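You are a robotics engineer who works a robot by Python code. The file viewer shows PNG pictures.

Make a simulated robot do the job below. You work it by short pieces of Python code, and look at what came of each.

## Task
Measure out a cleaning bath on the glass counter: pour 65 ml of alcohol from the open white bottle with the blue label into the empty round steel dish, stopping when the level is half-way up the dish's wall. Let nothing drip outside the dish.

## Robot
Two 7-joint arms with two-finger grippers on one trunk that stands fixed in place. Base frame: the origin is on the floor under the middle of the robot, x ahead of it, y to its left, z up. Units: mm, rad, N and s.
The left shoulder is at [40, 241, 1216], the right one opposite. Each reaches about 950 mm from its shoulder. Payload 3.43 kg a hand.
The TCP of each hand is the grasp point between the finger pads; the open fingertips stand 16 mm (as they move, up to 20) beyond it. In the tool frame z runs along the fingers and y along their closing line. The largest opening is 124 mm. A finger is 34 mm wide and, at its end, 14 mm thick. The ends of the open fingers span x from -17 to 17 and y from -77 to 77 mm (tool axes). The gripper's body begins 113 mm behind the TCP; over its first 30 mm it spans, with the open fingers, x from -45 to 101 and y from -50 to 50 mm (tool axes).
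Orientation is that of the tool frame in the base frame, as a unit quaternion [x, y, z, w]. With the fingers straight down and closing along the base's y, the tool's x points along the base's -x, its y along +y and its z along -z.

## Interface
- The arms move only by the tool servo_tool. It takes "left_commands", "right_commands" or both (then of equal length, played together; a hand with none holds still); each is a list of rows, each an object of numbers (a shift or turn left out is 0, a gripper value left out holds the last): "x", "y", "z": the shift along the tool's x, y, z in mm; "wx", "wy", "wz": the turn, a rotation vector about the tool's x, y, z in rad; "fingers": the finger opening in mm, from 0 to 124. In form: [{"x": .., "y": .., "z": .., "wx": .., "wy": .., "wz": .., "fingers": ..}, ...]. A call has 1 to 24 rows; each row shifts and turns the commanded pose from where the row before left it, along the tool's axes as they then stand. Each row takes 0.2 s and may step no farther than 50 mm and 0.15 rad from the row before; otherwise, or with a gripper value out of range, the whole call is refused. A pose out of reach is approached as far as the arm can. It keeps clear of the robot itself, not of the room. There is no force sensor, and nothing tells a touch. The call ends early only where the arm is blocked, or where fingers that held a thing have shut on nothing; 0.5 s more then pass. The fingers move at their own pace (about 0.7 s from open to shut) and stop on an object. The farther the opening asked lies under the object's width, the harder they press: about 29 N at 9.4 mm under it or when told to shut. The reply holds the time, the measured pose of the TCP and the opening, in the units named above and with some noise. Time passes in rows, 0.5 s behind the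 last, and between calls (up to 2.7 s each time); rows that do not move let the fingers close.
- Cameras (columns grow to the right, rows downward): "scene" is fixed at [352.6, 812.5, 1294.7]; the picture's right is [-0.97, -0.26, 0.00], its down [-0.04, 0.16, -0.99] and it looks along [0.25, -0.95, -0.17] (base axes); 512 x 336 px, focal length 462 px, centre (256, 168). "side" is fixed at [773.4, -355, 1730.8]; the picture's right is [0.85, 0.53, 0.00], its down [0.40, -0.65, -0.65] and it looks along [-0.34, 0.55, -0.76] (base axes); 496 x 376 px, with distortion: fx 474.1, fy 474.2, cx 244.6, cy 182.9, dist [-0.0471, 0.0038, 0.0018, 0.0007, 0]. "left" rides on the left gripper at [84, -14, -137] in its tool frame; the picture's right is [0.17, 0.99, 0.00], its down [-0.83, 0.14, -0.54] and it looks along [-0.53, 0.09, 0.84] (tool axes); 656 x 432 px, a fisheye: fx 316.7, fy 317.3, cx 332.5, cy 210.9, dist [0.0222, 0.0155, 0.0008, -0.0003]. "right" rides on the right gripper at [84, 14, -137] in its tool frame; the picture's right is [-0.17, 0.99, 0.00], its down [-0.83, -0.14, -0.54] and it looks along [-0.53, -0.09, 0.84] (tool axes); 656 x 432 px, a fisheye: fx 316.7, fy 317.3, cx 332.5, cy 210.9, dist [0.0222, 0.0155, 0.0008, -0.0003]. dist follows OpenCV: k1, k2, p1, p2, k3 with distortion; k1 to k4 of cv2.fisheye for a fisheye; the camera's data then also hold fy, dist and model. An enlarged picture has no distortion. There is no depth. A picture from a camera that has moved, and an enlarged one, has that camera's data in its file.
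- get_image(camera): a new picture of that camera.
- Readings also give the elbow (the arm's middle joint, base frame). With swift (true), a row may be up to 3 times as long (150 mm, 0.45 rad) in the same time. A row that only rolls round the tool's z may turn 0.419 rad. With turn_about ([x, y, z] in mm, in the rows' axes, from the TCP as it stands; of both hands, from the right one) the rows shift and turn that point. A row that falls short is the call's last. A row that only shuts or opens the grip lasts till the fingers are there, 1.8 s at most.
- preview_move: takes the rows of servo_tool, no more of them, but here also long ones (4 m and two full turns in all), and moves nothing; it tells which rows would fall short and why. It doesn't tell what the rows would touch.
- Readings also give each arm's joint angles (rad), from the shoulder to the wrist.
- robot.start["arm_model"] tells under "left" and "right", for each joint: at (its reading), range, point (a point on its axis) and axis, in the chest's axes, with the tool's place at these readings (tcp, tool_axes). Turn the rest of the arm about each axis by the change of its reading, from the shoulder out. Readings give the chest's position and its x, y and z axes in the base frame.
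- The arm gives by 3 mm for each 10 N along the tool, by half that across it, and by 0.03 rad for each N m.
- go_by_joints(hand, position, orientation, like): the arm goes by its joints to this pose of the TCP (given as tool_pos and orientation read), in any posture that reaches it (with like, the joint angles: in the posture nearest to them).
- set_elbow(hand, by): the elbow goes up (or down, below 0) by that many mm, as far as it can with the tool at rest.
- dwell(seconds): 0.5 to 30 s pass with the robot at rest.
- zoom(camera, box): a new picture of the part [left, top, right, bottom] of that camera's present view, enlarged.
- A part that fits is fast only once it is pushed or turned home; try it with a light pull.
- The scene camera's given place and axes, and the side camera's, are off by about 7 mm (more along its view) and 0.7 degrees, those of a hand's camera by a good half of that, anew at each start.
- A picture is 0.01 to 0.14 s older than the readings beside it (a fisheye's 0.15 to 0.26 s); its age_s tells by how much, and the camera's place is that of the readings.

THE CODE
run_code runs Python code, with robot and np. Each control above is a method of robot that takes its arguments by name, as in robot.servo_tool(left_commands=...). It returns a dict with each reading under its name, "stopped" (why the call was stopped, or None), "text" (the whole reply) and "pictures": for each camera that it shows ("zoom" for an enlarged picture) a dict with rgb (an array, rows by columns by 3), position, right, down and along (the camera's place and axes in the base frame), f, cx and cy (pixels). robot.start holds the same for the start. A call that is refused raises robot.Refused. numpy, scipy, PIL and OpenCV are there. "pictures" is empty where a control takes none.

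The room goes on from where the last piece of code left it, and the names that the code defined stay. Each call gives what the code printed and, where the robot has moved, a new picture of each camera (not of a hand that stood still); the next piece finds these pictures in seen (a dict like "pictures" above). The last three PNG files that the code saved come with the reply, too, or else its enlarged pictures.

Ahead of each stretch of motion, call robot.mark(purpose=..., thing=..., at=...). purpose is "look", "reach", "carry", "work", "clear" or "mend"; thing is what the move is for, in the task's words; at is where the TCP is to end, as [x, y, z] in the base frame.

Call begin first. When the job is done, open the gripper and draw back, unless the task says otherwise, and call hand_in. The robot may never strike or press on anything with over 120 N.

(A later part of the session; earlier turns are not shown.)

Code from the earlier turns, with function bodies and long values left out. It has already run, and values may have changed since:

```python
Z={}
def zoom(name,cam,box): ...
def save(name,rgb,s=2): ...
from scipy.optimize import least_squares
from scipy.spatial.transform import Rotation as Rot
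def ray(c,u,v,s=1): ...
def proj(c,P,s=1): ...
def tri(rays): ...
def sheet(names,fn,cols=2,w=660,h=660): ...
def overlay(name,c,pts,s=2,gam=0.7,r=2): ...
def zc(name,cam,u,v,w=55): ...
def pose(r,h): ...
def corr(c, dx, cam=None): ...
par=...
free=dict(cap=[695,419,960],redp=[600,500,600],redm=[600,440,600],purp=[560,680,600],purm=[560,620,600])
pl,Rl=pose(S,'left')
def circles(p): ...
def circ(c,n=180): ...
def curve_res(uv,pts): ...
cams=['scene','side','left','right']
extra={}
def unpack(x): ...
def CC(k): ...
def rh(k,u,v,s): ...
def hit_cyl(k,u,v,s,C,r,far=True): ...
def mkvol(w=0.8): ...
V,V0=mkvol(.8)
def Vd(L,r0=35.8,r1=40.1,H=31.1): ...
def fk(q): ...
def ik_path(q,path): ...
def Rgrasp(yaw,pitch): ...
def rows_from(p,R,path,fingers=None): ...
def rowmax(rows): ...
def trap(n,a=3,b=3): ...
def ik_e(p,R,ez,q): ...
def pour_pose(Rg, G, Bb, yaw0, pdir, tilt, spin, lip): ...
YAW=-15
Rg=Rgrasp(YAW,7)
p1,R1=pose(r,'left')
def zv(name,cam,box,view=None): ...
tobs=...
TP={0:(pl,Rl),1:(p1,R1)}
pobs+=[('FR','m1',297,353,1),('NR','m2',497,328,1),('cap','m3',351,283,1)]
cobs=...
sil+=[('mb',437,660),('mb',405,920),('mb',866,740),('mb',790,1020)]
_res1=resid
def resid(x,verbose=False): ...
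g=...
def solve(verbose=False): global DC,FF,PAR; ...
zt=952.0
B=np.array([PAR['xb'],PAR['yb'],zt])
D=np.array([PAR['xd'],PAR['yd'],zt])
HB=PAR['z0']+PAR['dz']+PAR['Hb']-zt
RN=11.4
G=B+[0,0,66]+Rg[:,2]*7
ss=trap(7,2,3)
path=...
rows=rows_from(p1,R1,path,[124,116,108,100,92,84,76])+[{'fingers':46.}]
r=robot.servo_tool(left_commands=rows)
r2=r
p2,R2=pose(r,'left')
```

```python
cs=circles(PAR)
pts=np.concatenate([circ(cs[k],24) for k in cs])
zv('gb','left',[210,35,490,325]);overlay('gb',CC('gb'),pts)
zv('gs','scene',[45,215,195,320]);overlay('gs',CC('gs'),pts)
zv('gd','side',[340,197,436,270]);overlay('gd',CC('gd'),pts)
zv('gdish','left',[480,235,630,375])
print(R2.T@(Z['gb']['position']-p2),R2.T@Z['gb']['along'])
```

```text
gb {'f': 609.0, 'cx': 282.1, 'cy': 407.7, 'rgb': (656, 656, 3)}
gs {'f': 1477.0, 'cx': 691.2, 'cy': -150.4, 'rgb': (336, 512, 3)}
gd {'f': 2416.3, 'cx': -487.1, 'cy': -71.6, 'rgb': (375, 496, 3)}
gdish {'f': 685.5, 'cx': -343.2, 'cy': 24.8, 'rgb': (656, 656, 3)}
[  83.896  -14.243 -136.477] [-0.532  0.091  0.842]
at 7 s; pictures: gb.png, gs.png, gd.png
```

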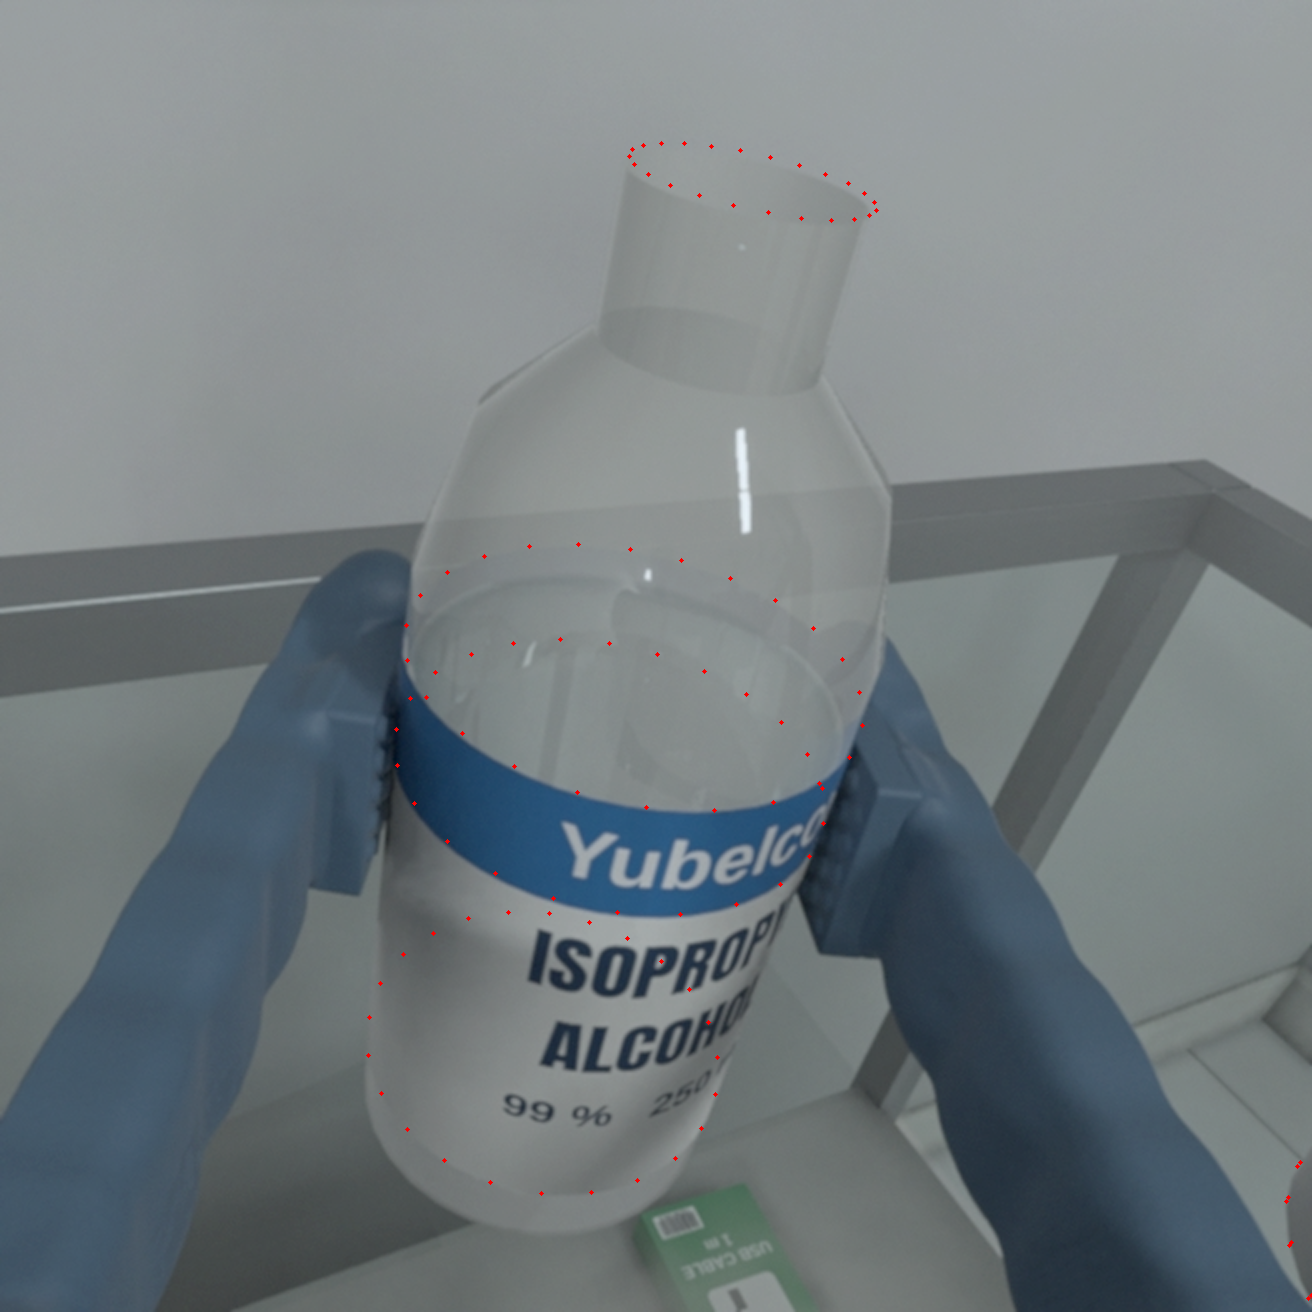

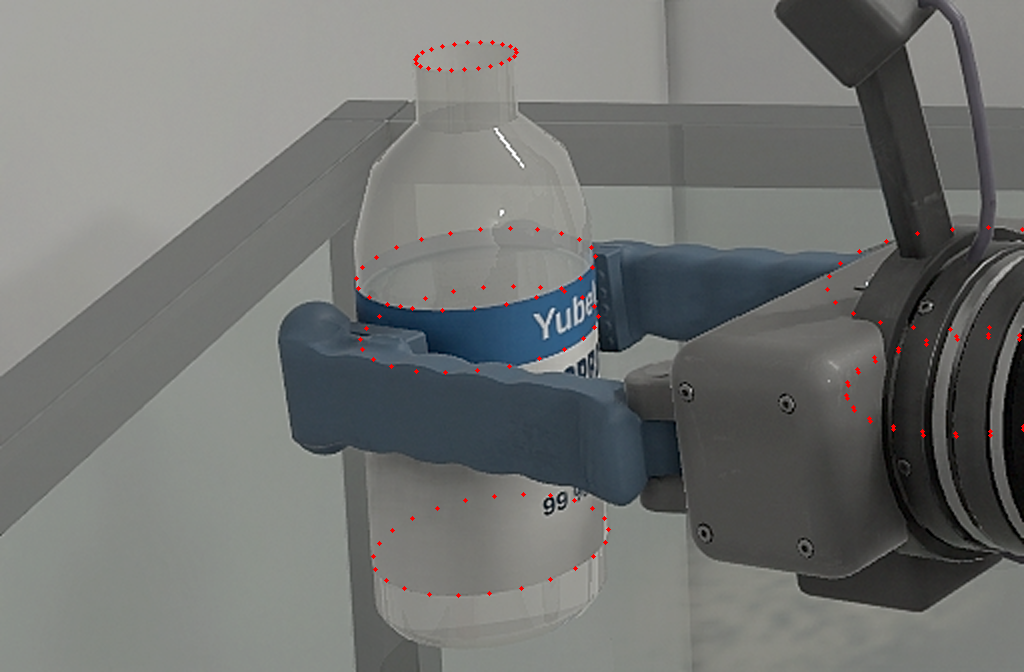

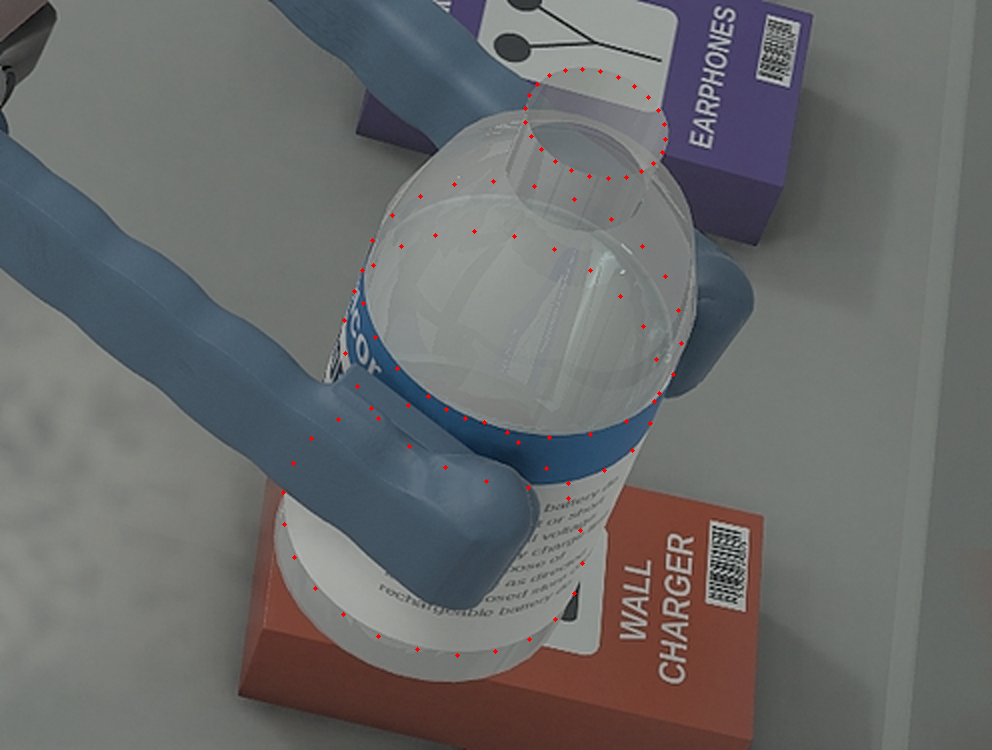

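```python
PDIR=-103.;SPIN=14.
dvec=np.array([np.cos(np.radians(PDIR)),np.sin(np.radians(PDIR)),0]);axv=np.cross([0,0,1],dvec)
# bottle frame (origin: base centre) in the tool frame
Rg0=Rot.from_matrix(np.stack([R2,Rg])).mean().as_matrix();pg0=p2.copy()
tb=Rg0.T@(B-pg0);Rb=Rg0.T
PROF=np.array([[0,25.5],[2,27.1],[30,27.2],[60,27.2],[93.7,27],[102,24.5],[111,21.9],[120.7,11.4],[HB,11.4]])
hh=np.linspace(0,HB,46);BP=np.concatenate([circ((0,0,h,np.interp(h,*PROF.T)),36) for h in hh])
HP=np.array([[x,y,z] for x in(-17,17) for y in(-44,44) for z in(18,0,-20)]+[[x,y,z] for x in(-13,13) for y in(-57,57) for z in(-100,)]+[[x,y,z] for x in(-45,40) for y in(-50,50) for z in(-113,-160,-250)]+[[101,y,z] for y in(-35,10) for z in(-113,-160)])
def tool_of(base,RB): R=RB@Rb.T; return base-R@tb,R
def bottle_of(p,R): return p+R@tb,R@Rb
def clear(p,R):
    b,RB=bottle_of(p,R);X=BP@RB.T+b;H=HP@R.T+p
    def dd(X): return np.hypot(np.hypot(*(X-D)[:,:2].T)-40,X[:,2]-zt-34).min()
    return np.round([X[:,2].min()-zt,H[:,2].min()-zt,dd(X),dd(H)],1)
def lipof(p,R):
    b,RB=bottle_of(p,R);a=RB[:,2];dn=np.array([0,0,-1.])+a*a[2];dn/=max(np.linalg.norm(dn),1e-9)
    return b+a*HB+dn*RN,np.degrees(np.arccos(a[2]))
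def RBof(t,k=1.): return Rot.from_rotvec(axv*np.radians(t)).as_matrix()@Rot.from_euler('z',k*(PDIR+90-YAW-SPIN),degrees=True).as_matrix()
def liph(t): return float(np.interp(t,[60,68,72,76,80,84,88],[98,81,73,67,62,58,56]))
OFF=-8.
def ppose(t):
    Rt=Rot.from_rotvec(axv*np.radians(t)).as_matrix()
    lip=D+dvec*OFF+[0,0,liph(t)]
    return tool_of(lip-Rt@(dvec*RN+[0,0,HB]),RBof(t))
from scipy.optimize import brentq
for t in(60,64,68,72,76,80,84,86,88): print(t,ppose(t)[0],clear(*ppose(t)),'head',round(brentq(lambda h:V(t,h)-169,-60,40),1))
def sm(s): s=np.clip(s,0,1);return s*s*(3-2*s)
def carry(s,T):
    pe,Re=ppose(T)
    c=[pg0,pg0+[0,0,55],pe-dvec*25+[0,0,30],pe]
    p=(1-s)**3*c[0]+3*(1-s)**2*s*c[1]+3*(1-s)*s*s*c[2]+s**3*c[3]
    k=np.clip((s-.1)/.9,0,1);k=(k*k/.4 if k<.2 else k-.1)/.9
    return p,RBof(T*k,k)@Rb.T
path=[carry(s,68) for s in trap(18,3,4)]
for p,R in path: print(p,clear(p,R),lipof(p,R)[0]-D,round(lipof(p,R)[1],1))
rows=rows_from(G,Rg,path);print(rowmax(rows))
print(robot.preview_move(left_commands=rows_from(G,Rg,path+[ppose(t) for t in(76,84,90)]))['text'])
print(ik_path(r2['left_joint angles'],path+[ppose(t) for t in(76,84,90)])[-4:])
```

```text
60 [ 691.551  130.179 1023.04 ] [18.  21.2 23.7  3.4] head -18.1
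64 [ 691.938  131.853 1019.251] [17.2 17.1 20.2  3. ] head -13.8
68 [ 692.25   133.203 1015.572] [16.8 13.3 16.   7.2] head -9.4
72 [ 692.485  134.222 1012.477] [17.1 10.3 11.6 13.3] head -4.6
76 [ 692.643  134.905 1011.443] [19.7  9.7  9.2 17.5] head 0.4
80 [ 692.722  135.249 1011.446] [23.5 10.3  7.8 20.5] head 5.4
84 [ 692.723  135.252 1012.462] [28.5 12.2  6.9 22.9] head 10.5
86 [ 692.694  135.126 1013.967] [32.1 14.2  7.4 23.6] head 13.1
88 [ 692.645  134.915 1015.465] [35.7 16.3  7.8 24.2] head 15.6
code20:18: RuntimeWarning: invalid value encountered in arccos
  return b+a*HB+dn*RN,np.degrees(np.arccos(a[2]))
[ 738.764  203.559 1019.273] [ 2.8 36.1 92.5 76.5] [ 63.869 146.284 138.436] nan
[ 738.482  203.24  1024.396] [ 7.9 41.2 92.1 77.6] [ 63.587 145.965 143.559] nan
[ 737.57   202.197 1031.056] [14.6 47.9 90.8 78.7] [ 60.11  133.811 150.219] 0.0
[ 735.541  199.841 1038.125] [21.1 54.1 88.9 79.1] [ 57.746 130.004 157.033] 1.2
[ 732.718  196.505 1043.263] [24.9 56.7 88.  77.9] [ 53.989 122.609 161.286] 4.7
[ 729.253  192.322 1046.621] [26.7 56.7 87.5 75.3] [ 49.075 112.126 162.745] 10.1
[ 725.295  187.424 1048.35 ] [27.5 55.5 85.9 71.3] [ 43.629 100.749 161.801] 15.9
[ 720.994  181.946 1048.601] [27.5 53.8 82.7 66.4] [ 37.909  89.083 158.733] 21.7
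[ 716.5    176.02  1047.526] [26.9 51.6 77.9 61. ] [ 32.08   77.322 153.725] 27.5
[ 711.964  169.78  1045.276] [25.8 49.  71.6 55.5] [ 26.305  65.657 146.968] 33.3
[ 707.535  163.359 1042.002] [24.5 46.3 64.  48.8] [ 20.746  54.275 138.657] 39.1
[ 703.363  156.89  1037.856] [22.9 39.9 55.5 38. ] [ 15.565  43.358 128.994] 44.8
[ 699.599  150.507 1032.989] [21.3 33.2 46.2 27.4] [ 10.921  33.083 118.185] 50.6
[ 696.392  144.342 1027.551] [19.7 26.4 36.3 17.5] [  6.975  23.621 106.44 ] 56.4
[ 694.328  139.658 1022.893] [18.5 21.1 28.1 11.3] [ 4.425 16.749 96.514] 61.1
[ 693.124  136.333 1019.27 ] [17.6 17.1 22.   7.3] [ 2.919 12.056 88.832] 64.5
[ 692.502  134.223 1016.811] [17.  14.6 18.   6.7] [ 2.128  9.165 83.625] 66.8
[ 692.25   133.203 1015.572] [16.8 13.3 16.   7.2] [ 1.8    7.795 81.   ] 68.0
(np.float64(8.866183334609813), np.float64(0.102609338634269))
every row is in reach
[[ 1.875  0.568 -2.374  1.946  0.249 -1.176 -1.817]
 [ 1.889  0.523 -2.412  1.941  0.292 -1.242 -1.89 ]
 [ 1.908  0.477 -2.446  1.941  0.345 -1.307 -1.966]
 [ 1.931  0.442 -2.469  1.946  0.391 -1.353 -2.027]]
at 7 s; pictures: scene, side
```

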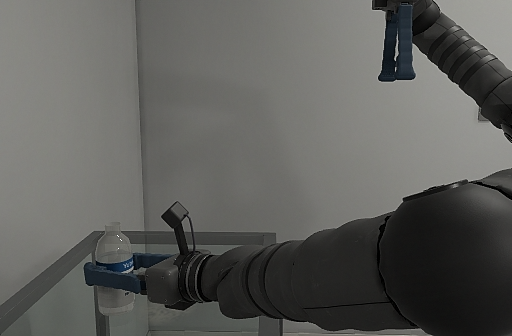

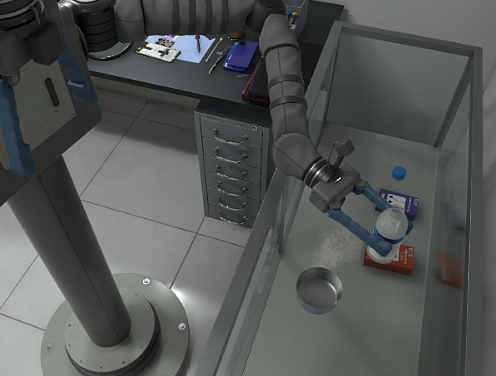

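```python
def clear(p,R):
    b,RB=bottle_of(p,R);X=BP@RB.T+b;H=HP@R.T+p
    def dd(X): return np.hypot(np.maximum(np.hypot(*(X-D)[:,:2].T)-40,0),np.maximum(X[:,2]-zt-34,0)).min()
    return np.round([X[:,2].min()-zt,H[:,2].min()-zt,dd(X),dd(H)],1)
def liph(t): return float(np.interp(t,[60,68,72,76,80,84,88],[102,85,77,70,65,61,58]))
def ppose(t):
    Rt=Rot.from_rotvec(axv*np.radians(t)).as_matrix()
    lip=D+dvec*(OFF-max(0,75-t)*0.8)+[0,0,liph(t)]
    return tool_of(lip-Rt@(dvec*RN+[0,0,HB]),RBof(t))
path=[carry(s,68) for s in trap(18,3,4)]
print(np.array([clear(*x) for x in path])[3:].min(0),[(t,clear(*ppose(t))) for t in(72,76,80,84)])
rows=rows_from(pg0,Rg0,path)
robot.mark(purpose='carry',thing='white bottle with the blue label',at=[float(v) for v in path[-1][0]])
r=robot.servo_tool(left_commands=rows);print(r['text'])
r3=r;p3,R3=pose(r,'left');print(path[-1][0],lipof(p3,R3)[0]-D,lipof(p3,R3)[1],clear(p3,R3))
def bpts(p,R,n=24):
    b,RB=bottle_of(p,R);o=PAR['z0']+PAR['dz']-zt
    return np.concatenate([circ((0,0,h,r_),n) for h,r_ in((PAR['h1']+o,27.2),(PAR['h2']+o,27.2),(HB,RN))])@RB.T+b
dp=circ(cs['rim'],24)
pts=np.r_[bpts(p3,R3),dp]
zv('hb','left',[210,35,490,325]);overlay('hb',CC('hb'),pts)
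zv('hs','scene',[95,205,235,305]);overlay('hs',CC('hs'),pts)
zv('hd','side',[265,205,415,320]);overlay('hd',CC('hd'),pts)
```

```text
[20.8 17.3 21.8 11.5] [(72, array([21.1, 14.3, 16.2, 11.8])), (76, array([22.7, 12.7, 11.8, 12.7])), (80, array([26.5, 13.3, 10.5, 15.7])), (84, array([31.5, 15.2,  9.8, 18.6]))]
clock: 11.4
left_tool_pos: [694.9, 139.3, 1019.0]
left_orientation: [0.607, -0.517, 0.529, -0.29]
left_finger_gap: 49.2
left_joint angles: [1.749, 0.67, -2.185, 1.941, 0.253, -1.145, -2.019]
left_elbow: [340.0, 448.6, 1250.6]
right_tool_pos: [326.9, -94.9, 1316.7]
right_orientation: [-0.092, 0.996, 0.001, 0.0]
right_finger_gap: 123.9
right_joint angles: [2.353, 0.545, -1.449, 1.841, -1.62, 2.337, -2.73]
right_elbow: [271.5, -403.1, 1450.2]
left joints allow a turn about the tool's z of: [1.396, -6.283]
chest position: [-0.2, -0.8, 1214.8]
chest axes: [[1.0, 0.0, -0.0001], [0.0, 1.0, 0.0], [0.0001, 0.0, 1.0]]
[ 693.509  138.659 1019.572] [ 4.564 13.812 84.248] 68.16435133644856 [20.3 16.7 21.6 12.5]
hb {'f': 609.0, 'cx': 282.1, 'cy': 407.7, 'rgb': (656, 656, 3)}
hs {'f': 1550.9, 'cx': 561.8, 'cy': -124.3, 'rgb': (336, 512, 3)}
hd {'f': 1533.6, 'cx': -63.0, 'cy': -71.6, 'rgb': (375, 496, 3)}
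at 12 s; pictures: scene, left, side, hb.png, hs.png, hd.png
```

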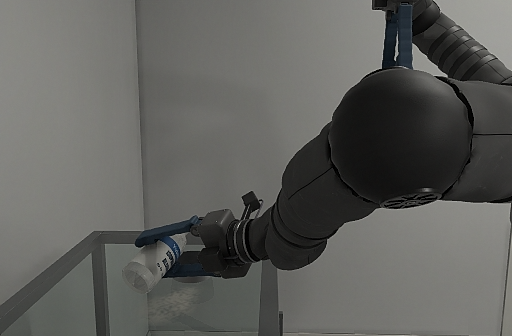

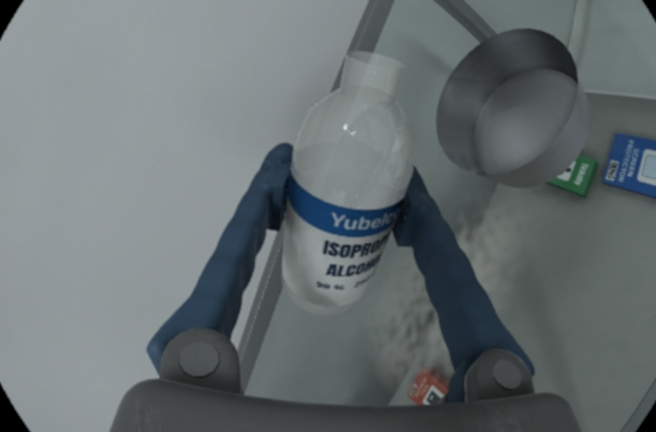

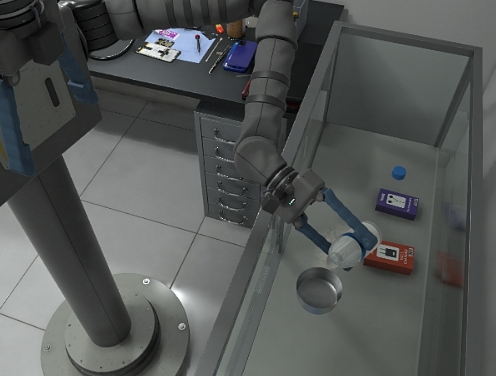

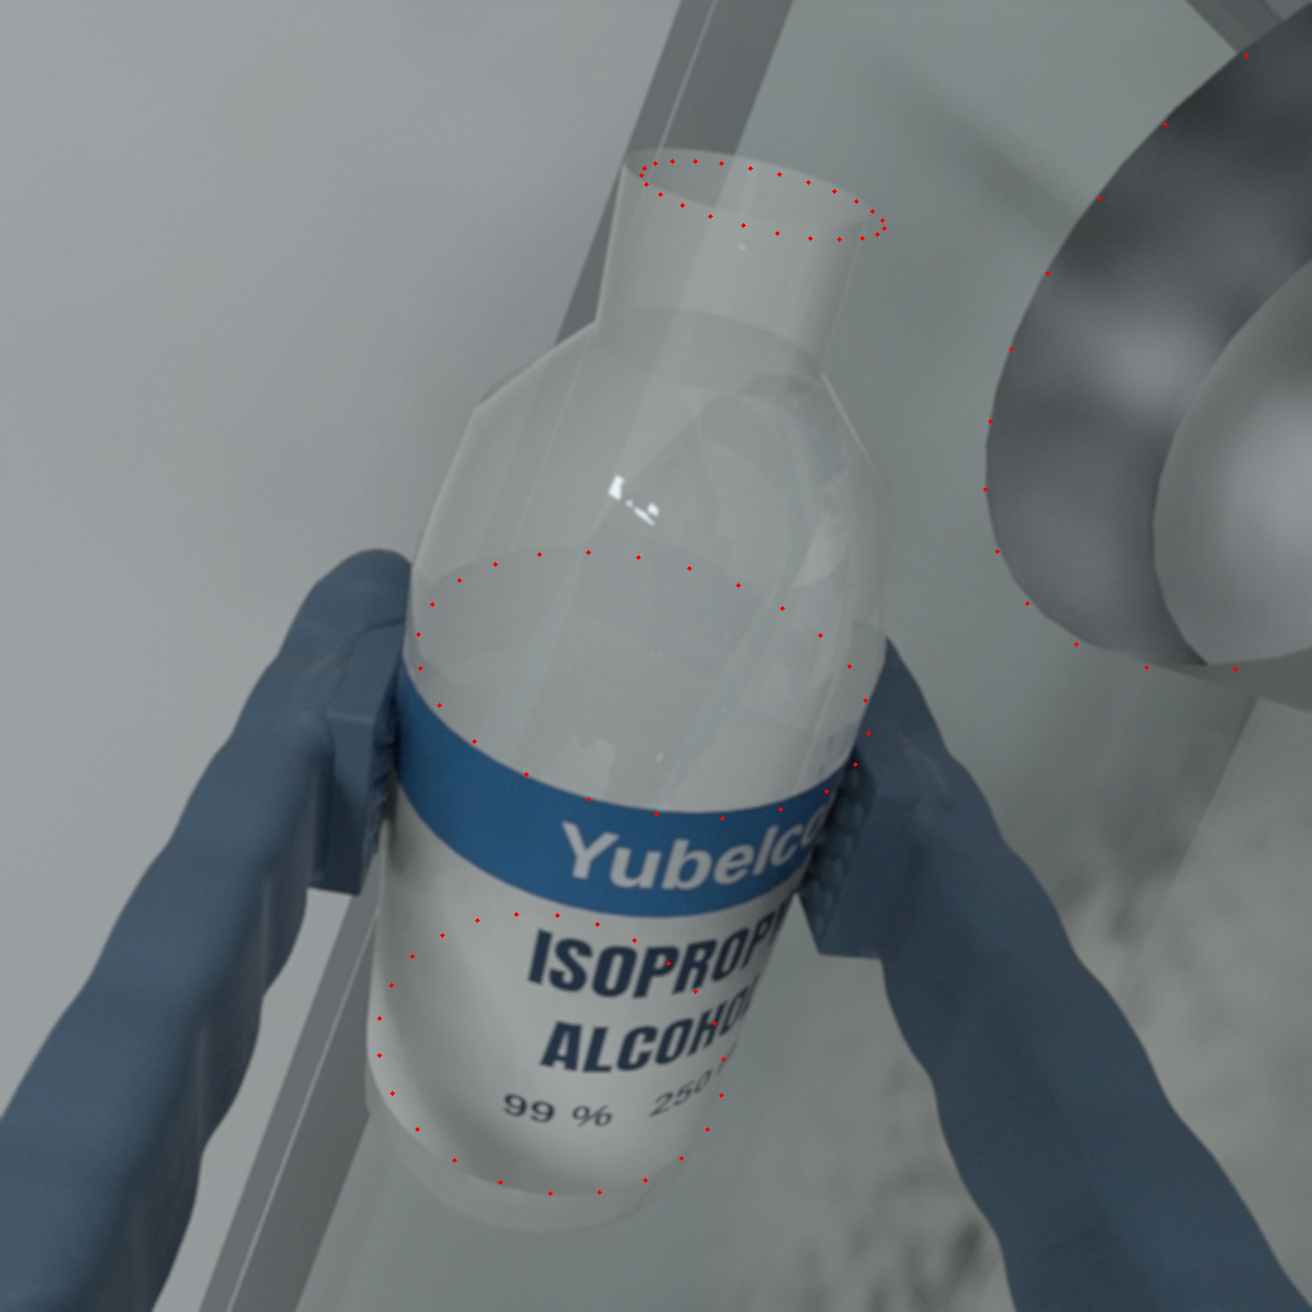

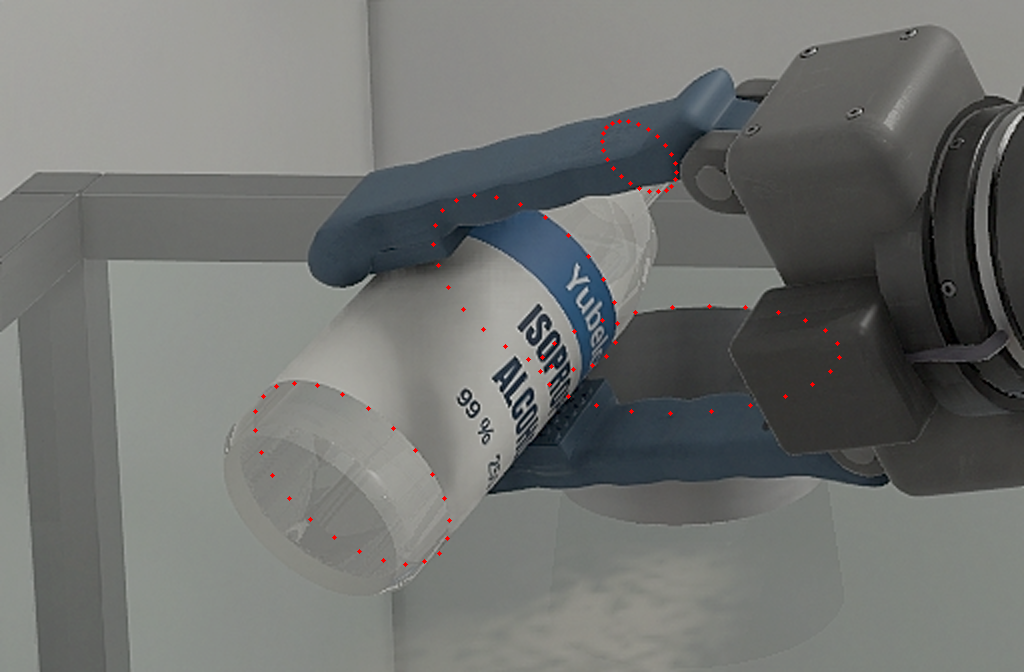

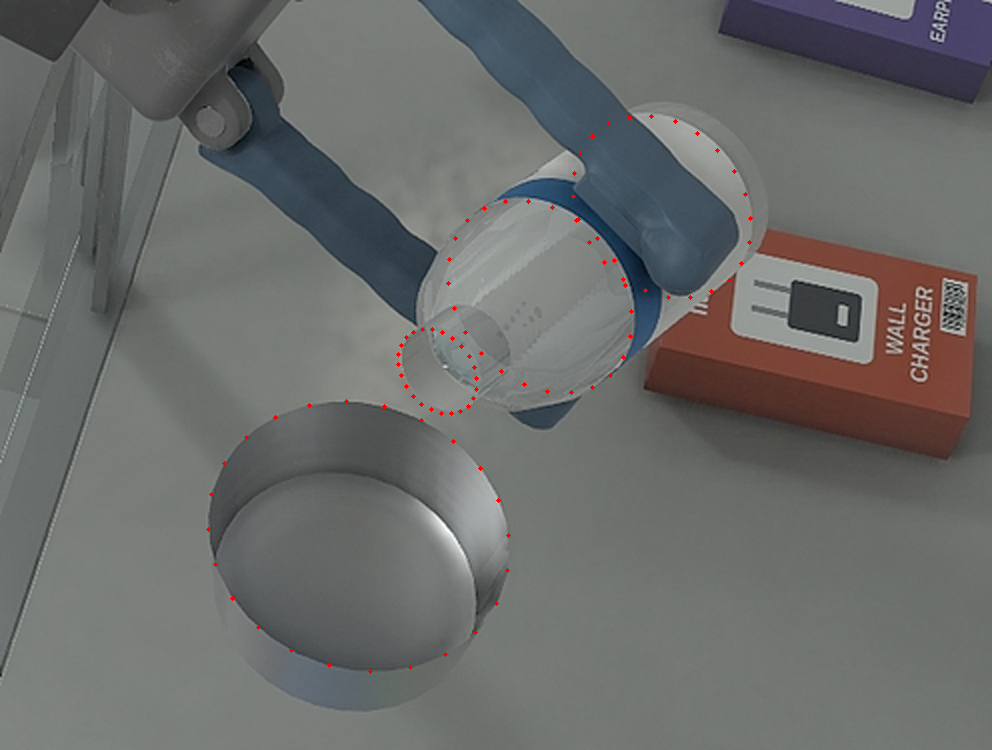

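```python
BOXL=[420,15,605,200];BOXS=[277,250,361,322];BOXR=[365,225,440,295];BOXN=[300,35,440,175]
def enh(name,c,s=2,pts=None):
    a=np.asarray(c['rgb']).astype(float);lo_,hi_=np.percentile(a,[0.5,99.7])
    a=np.clip((a-lo_)/(hi_-lo_),0,1)*255
    overlay(name,dict(c,rgb=a),[] if pts is None else pts,s,gam=0.9)
zv('e_l','left',BOXL);zv('e_s','side',BOXS);zv('e_r','right',BOXR)
zv('e_n','left',BOXN);enh('e_n',CC('e_n'))
zv('e_n2','side',[305,222,389,286]);enh('e_n2',CC('e_n2'))
enh('e_l',CC('e_l'),pts=np.r_[circ(cs['rim'],32),circ(cs['floor'],32)])
print(robot.get_image(camera='side')['text'])
```

```text
e_l {'f': 634.5, 'cx': -179.9, 'cy': 638.8, 'rgb': (656, 656, 3)}
e_s {'f': 2448.8, 'cx': -137.9, 'cy': -346.7, 'rgb': (375, 496, 3)}
e_r {'f': 2447.2, 'cx': -239.1, 'cy': -71.2, 'rgb': (656, 656, 3)}
e_n {'f': 1251.7, 'cx': 154.5, 'cy': 798.5, 'rgb': (656, 656, 3)}
e_n2 {'f': 2760.5, 'cx': -350.4, 'cy': -227.7, 'rgb': (375, 496, 3)}
taken
at 12 s; pictures: e_n.png, e_n2.png, e_l.png
```

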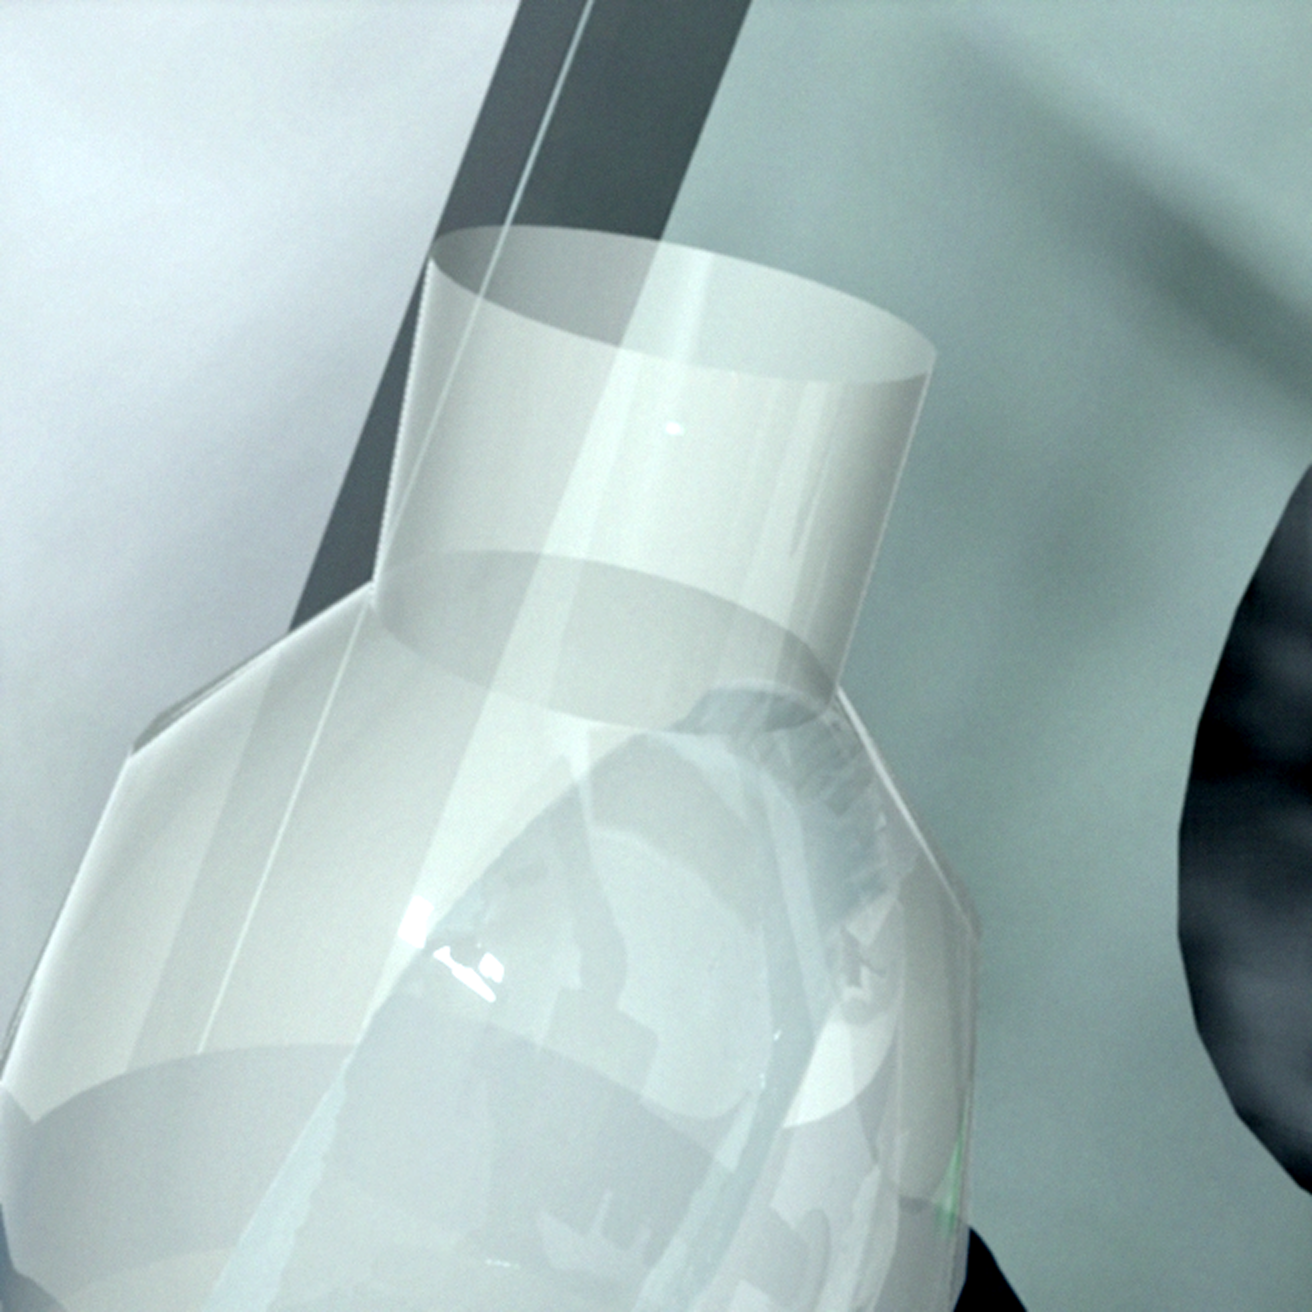

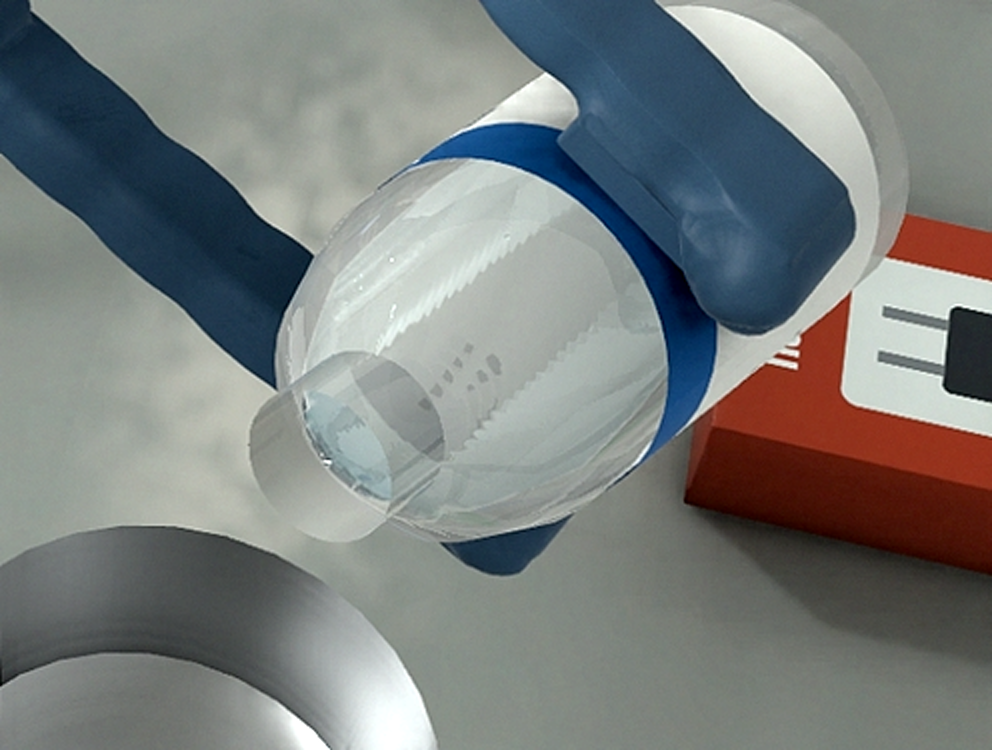

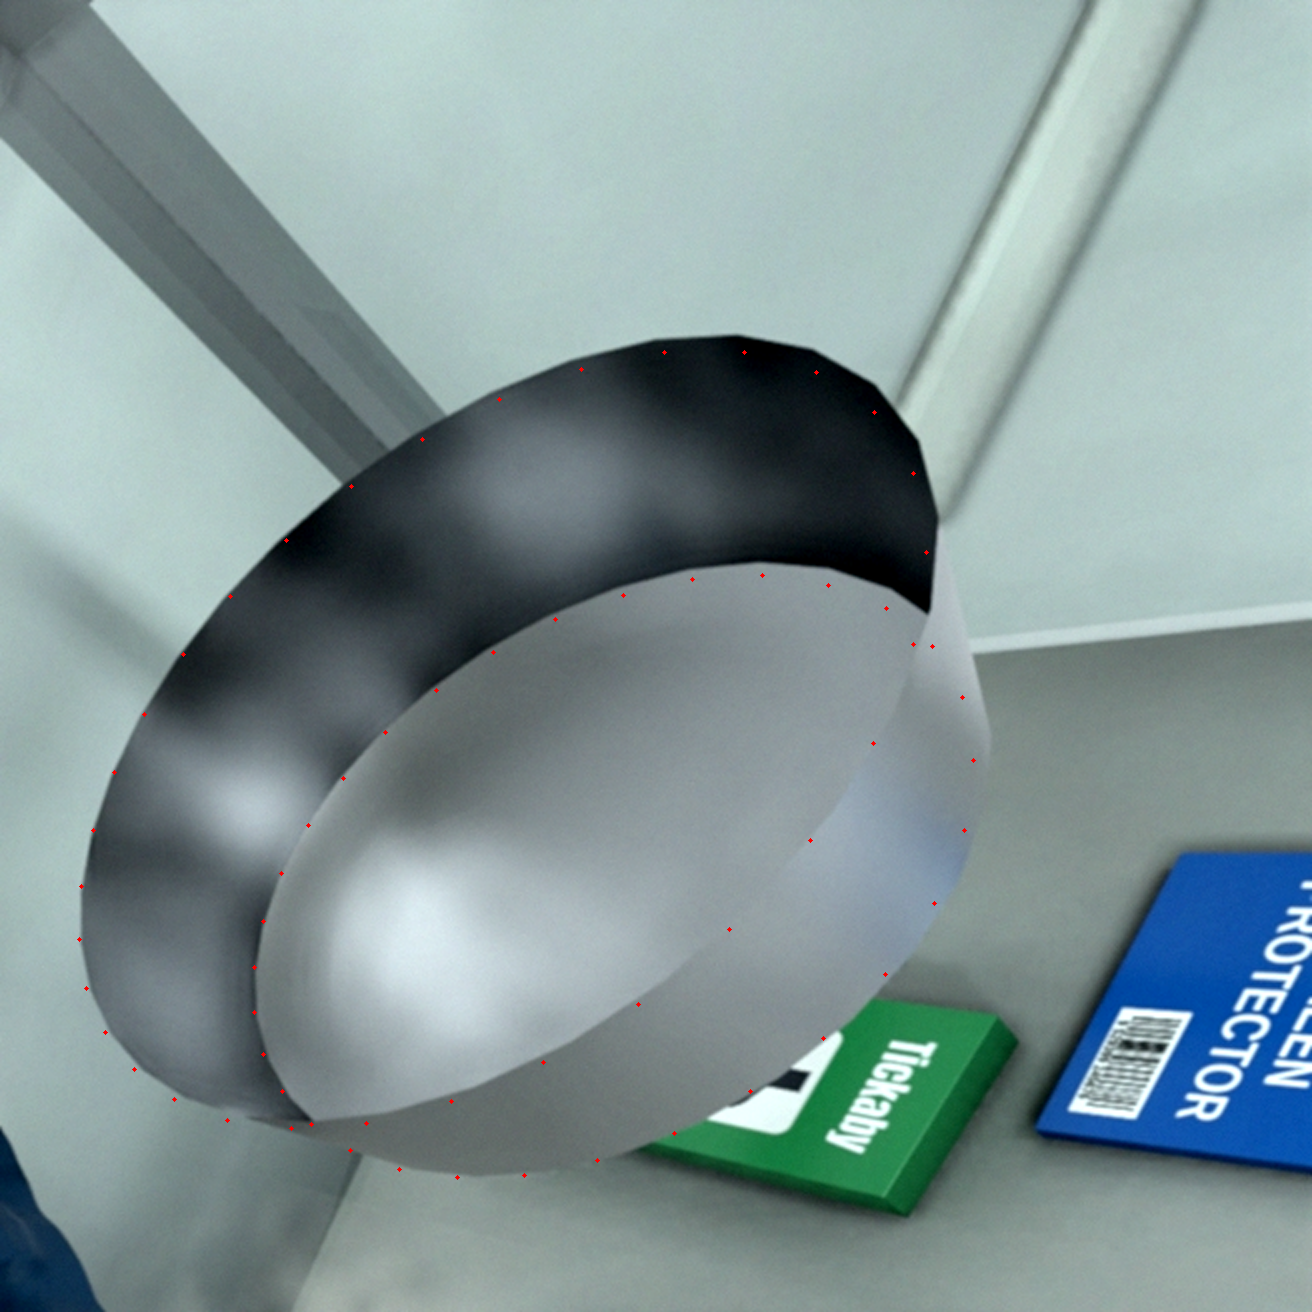

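```python
from scipy.ndimage import map_coordinates,gaussian_filter
def edge_pts(c,P3,rad=10,sig=1.0):
    g=gaussian_filter(np.asarray(c['rgb']).astype(float).mean(2),sig)
    uv=proj(c,P3);t=np.roll(uv,-1,0)-np.roll(uv,1,0);t/=np.linalg.norm(t,axis=1)[:,None];n=np.stack([-t[:,1],t[:,0]],1)
    s=np.arange(-rad,rad+.01,.25);out=[];st=[]
    for q,m in zip(uv,n):
        X=q+s[:,None]*m;v=map_coordinates(g,[X[:,1]-.5,X[:,0]-.5],order=3,mode='nearest')
        d=np.abs(np.gradient(v))*4;i=np.argmax(d);out.append(X[i]);st.append(d[i])
    return np.array(out),np.array(st)
def vis_inner(c,P3,rim):
    o=c['position'];t=(rim[2]-o[2])/(P3[:,2]-o[2]);X=o+(P3-o)*t[:,None]
    return np.hypot(X[:,0]-rim[0],X[:,1]-rim[1])<rim[3]-2.5
obs={}
for k in('e_l','e_s','e_r','gdish','dd'):
    c=CC(k);a,sa=edge_pts(c,circ(cs['rim'],90),11 if k=='e_l' else 6);F=circ(cs['floor'],90);b,sb=edge_pts(c,F,10 if k=='e_l' else 6)
    obs[k]=(a[sa>2.5],b[(sb>2.5)&vis_inner(c,F,cs['rim'])]);print(k,len(obs[k][0]),len(obs[k][1]))
def f(x):
    r=[]
    for i,k in enumerate(obs):
        c=dict(CC(k));d=x[3+3*i:6+3*i];c['position']=c['position']+d
        r+=list(curve_res(proj(c,circ((D[0],D[1],cs['rim'][2],x[0]),360)),obs[k][0]))+list(curve_res(proj(c,circ((D[0],D[1],cs['rim'][2]-x[2],x[1]),360)),obs[k][1]))+list(d/1.)
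    return np.array(r)
so=least_squares(f,np.r_[40,35.5,31.5,np.zeros(15)],loss='cauchy');print(so.x,np.median(abs(so.fun)))
RR,RF,DEP=so.x[:3];ZR=cs['rim'][2]
print([(L,round(Vd(L,RF,RR,DEP),1)) for L in(14,15,DEP/2,16,17)])
def waterline(p,R,head):
    b,RB=bottle_of(p,R);lip,t=lipof(p,R);zl=lip[2]+.8+head;out=[]
    for h in np.linspace(60,HB,50):
        X=circ((0,0,h,np.interp(h,*PROF.T)-.8),720)@RB.T+b;s=np.sign(X[:,2]-zl)
        out+=list(X[s!=np.roll(s,1)])
    return np.array(out)
c=dict(CC('e_n'));c['position']=c['position']+R3@(R2.T@(Z['gb']['position']-p2)-R3.T@(Z['e_n']['position']-p3))
enh('e_n',c,pts=np.r_[waterline(p3,R3,-9.2),bpts(p3,R3)])
```

```text
e_l 80 42
e_s 83 43
e_r 80 37
gdish 86 27
dd 76 43
[39.784 35.872 31.941  0.458  0.797 -0.756  0.022 -0.2    0.164  0.297  0.323 -0.208  0.27   0.564  0.709 -0.054 -0.081 -0.035] 0.1850861665166918
[(14, np.float64(59.3)), (15, np.float64(63.8)), (np.float64(15.970450562949791), np.float64(68.1)), (16, np.float64(68.3)), (17, np.float64(72.8))]
at 12 s; pictures: e_n.png
```

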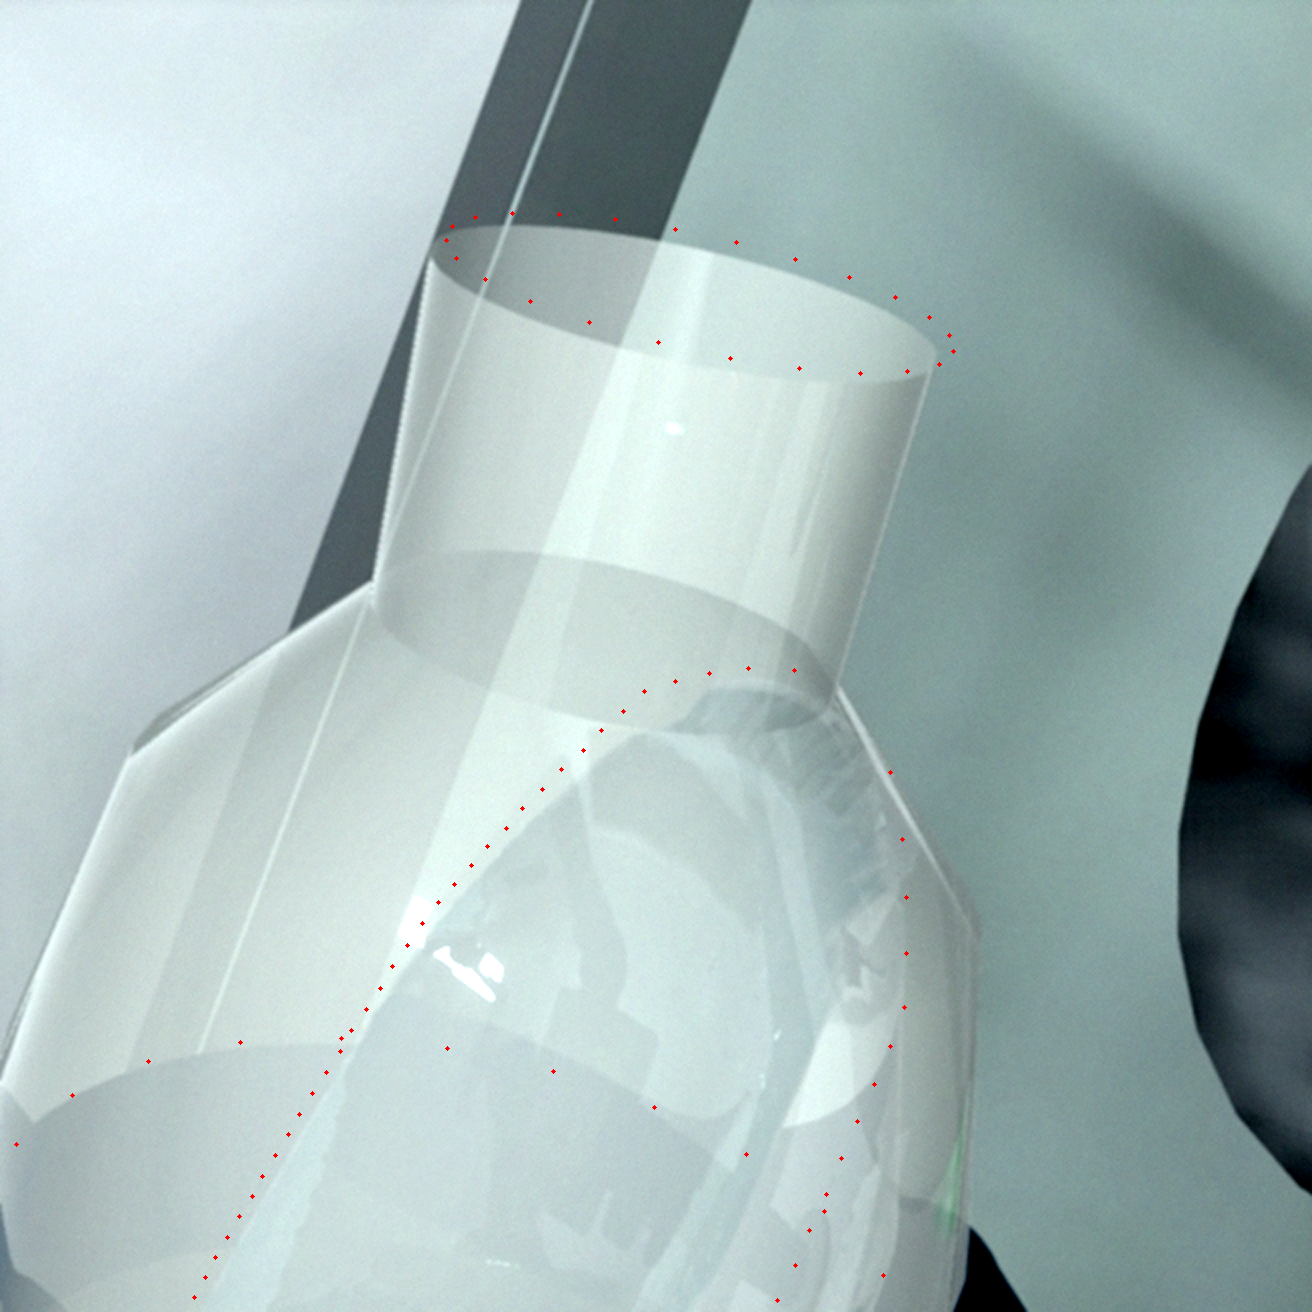

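```python
LOG=[]
def snap(tag):
    c=robot.get_image(camera='left')['pictures']['left'] if False else None
    zv(tag+'l','left',[350,5,590,245]);zv(tag+'s','side',BOXS)
def tilt_to(ts,t0):
    p,R=ppose(t0)
    r=robot.servo_tool(left_commands=rows_from(p,R,[ppose(t) for t in ts]))
    p,R=pose(r,'left');l,t=lipof(p,R);LOG.append((r['clock'],ts,t));print('clock',r['clock'],'lip',l-D,'tilt',round(t,2),r['left_finger_gap'],r['stopped'],r['left_joint angles'])
    return r
robot.mark(purpose='work',thing='pour alcohol into the round steel dish',at=[float(v) for v in ppose(84)[0]])
r4=tilt_to([69.5,72,74.5,76.7,78.4,79.7,80.7,81.5],68)
snap('a')
enh('al',CC('al'));enh('as',CC('as'))
```

```text
clock 13.8 lip [ 3.591  7.496 63.325] tilt 81.53 49.2 None [1.726, 0.627, -2.178, 1.937, 0.312, -1.274, -2.199]
al {'f': 562.4, 'cx': -31.3, 'cy': 563.9, 'rgb': (656, 656, 3)}
as {'f': 2448.8, 'cx': -137.9, 'cy': -346.7, 'rgb': (375, 496, 3)}
at 15 s; pictures: scene, left, side, al.png, as.png
```

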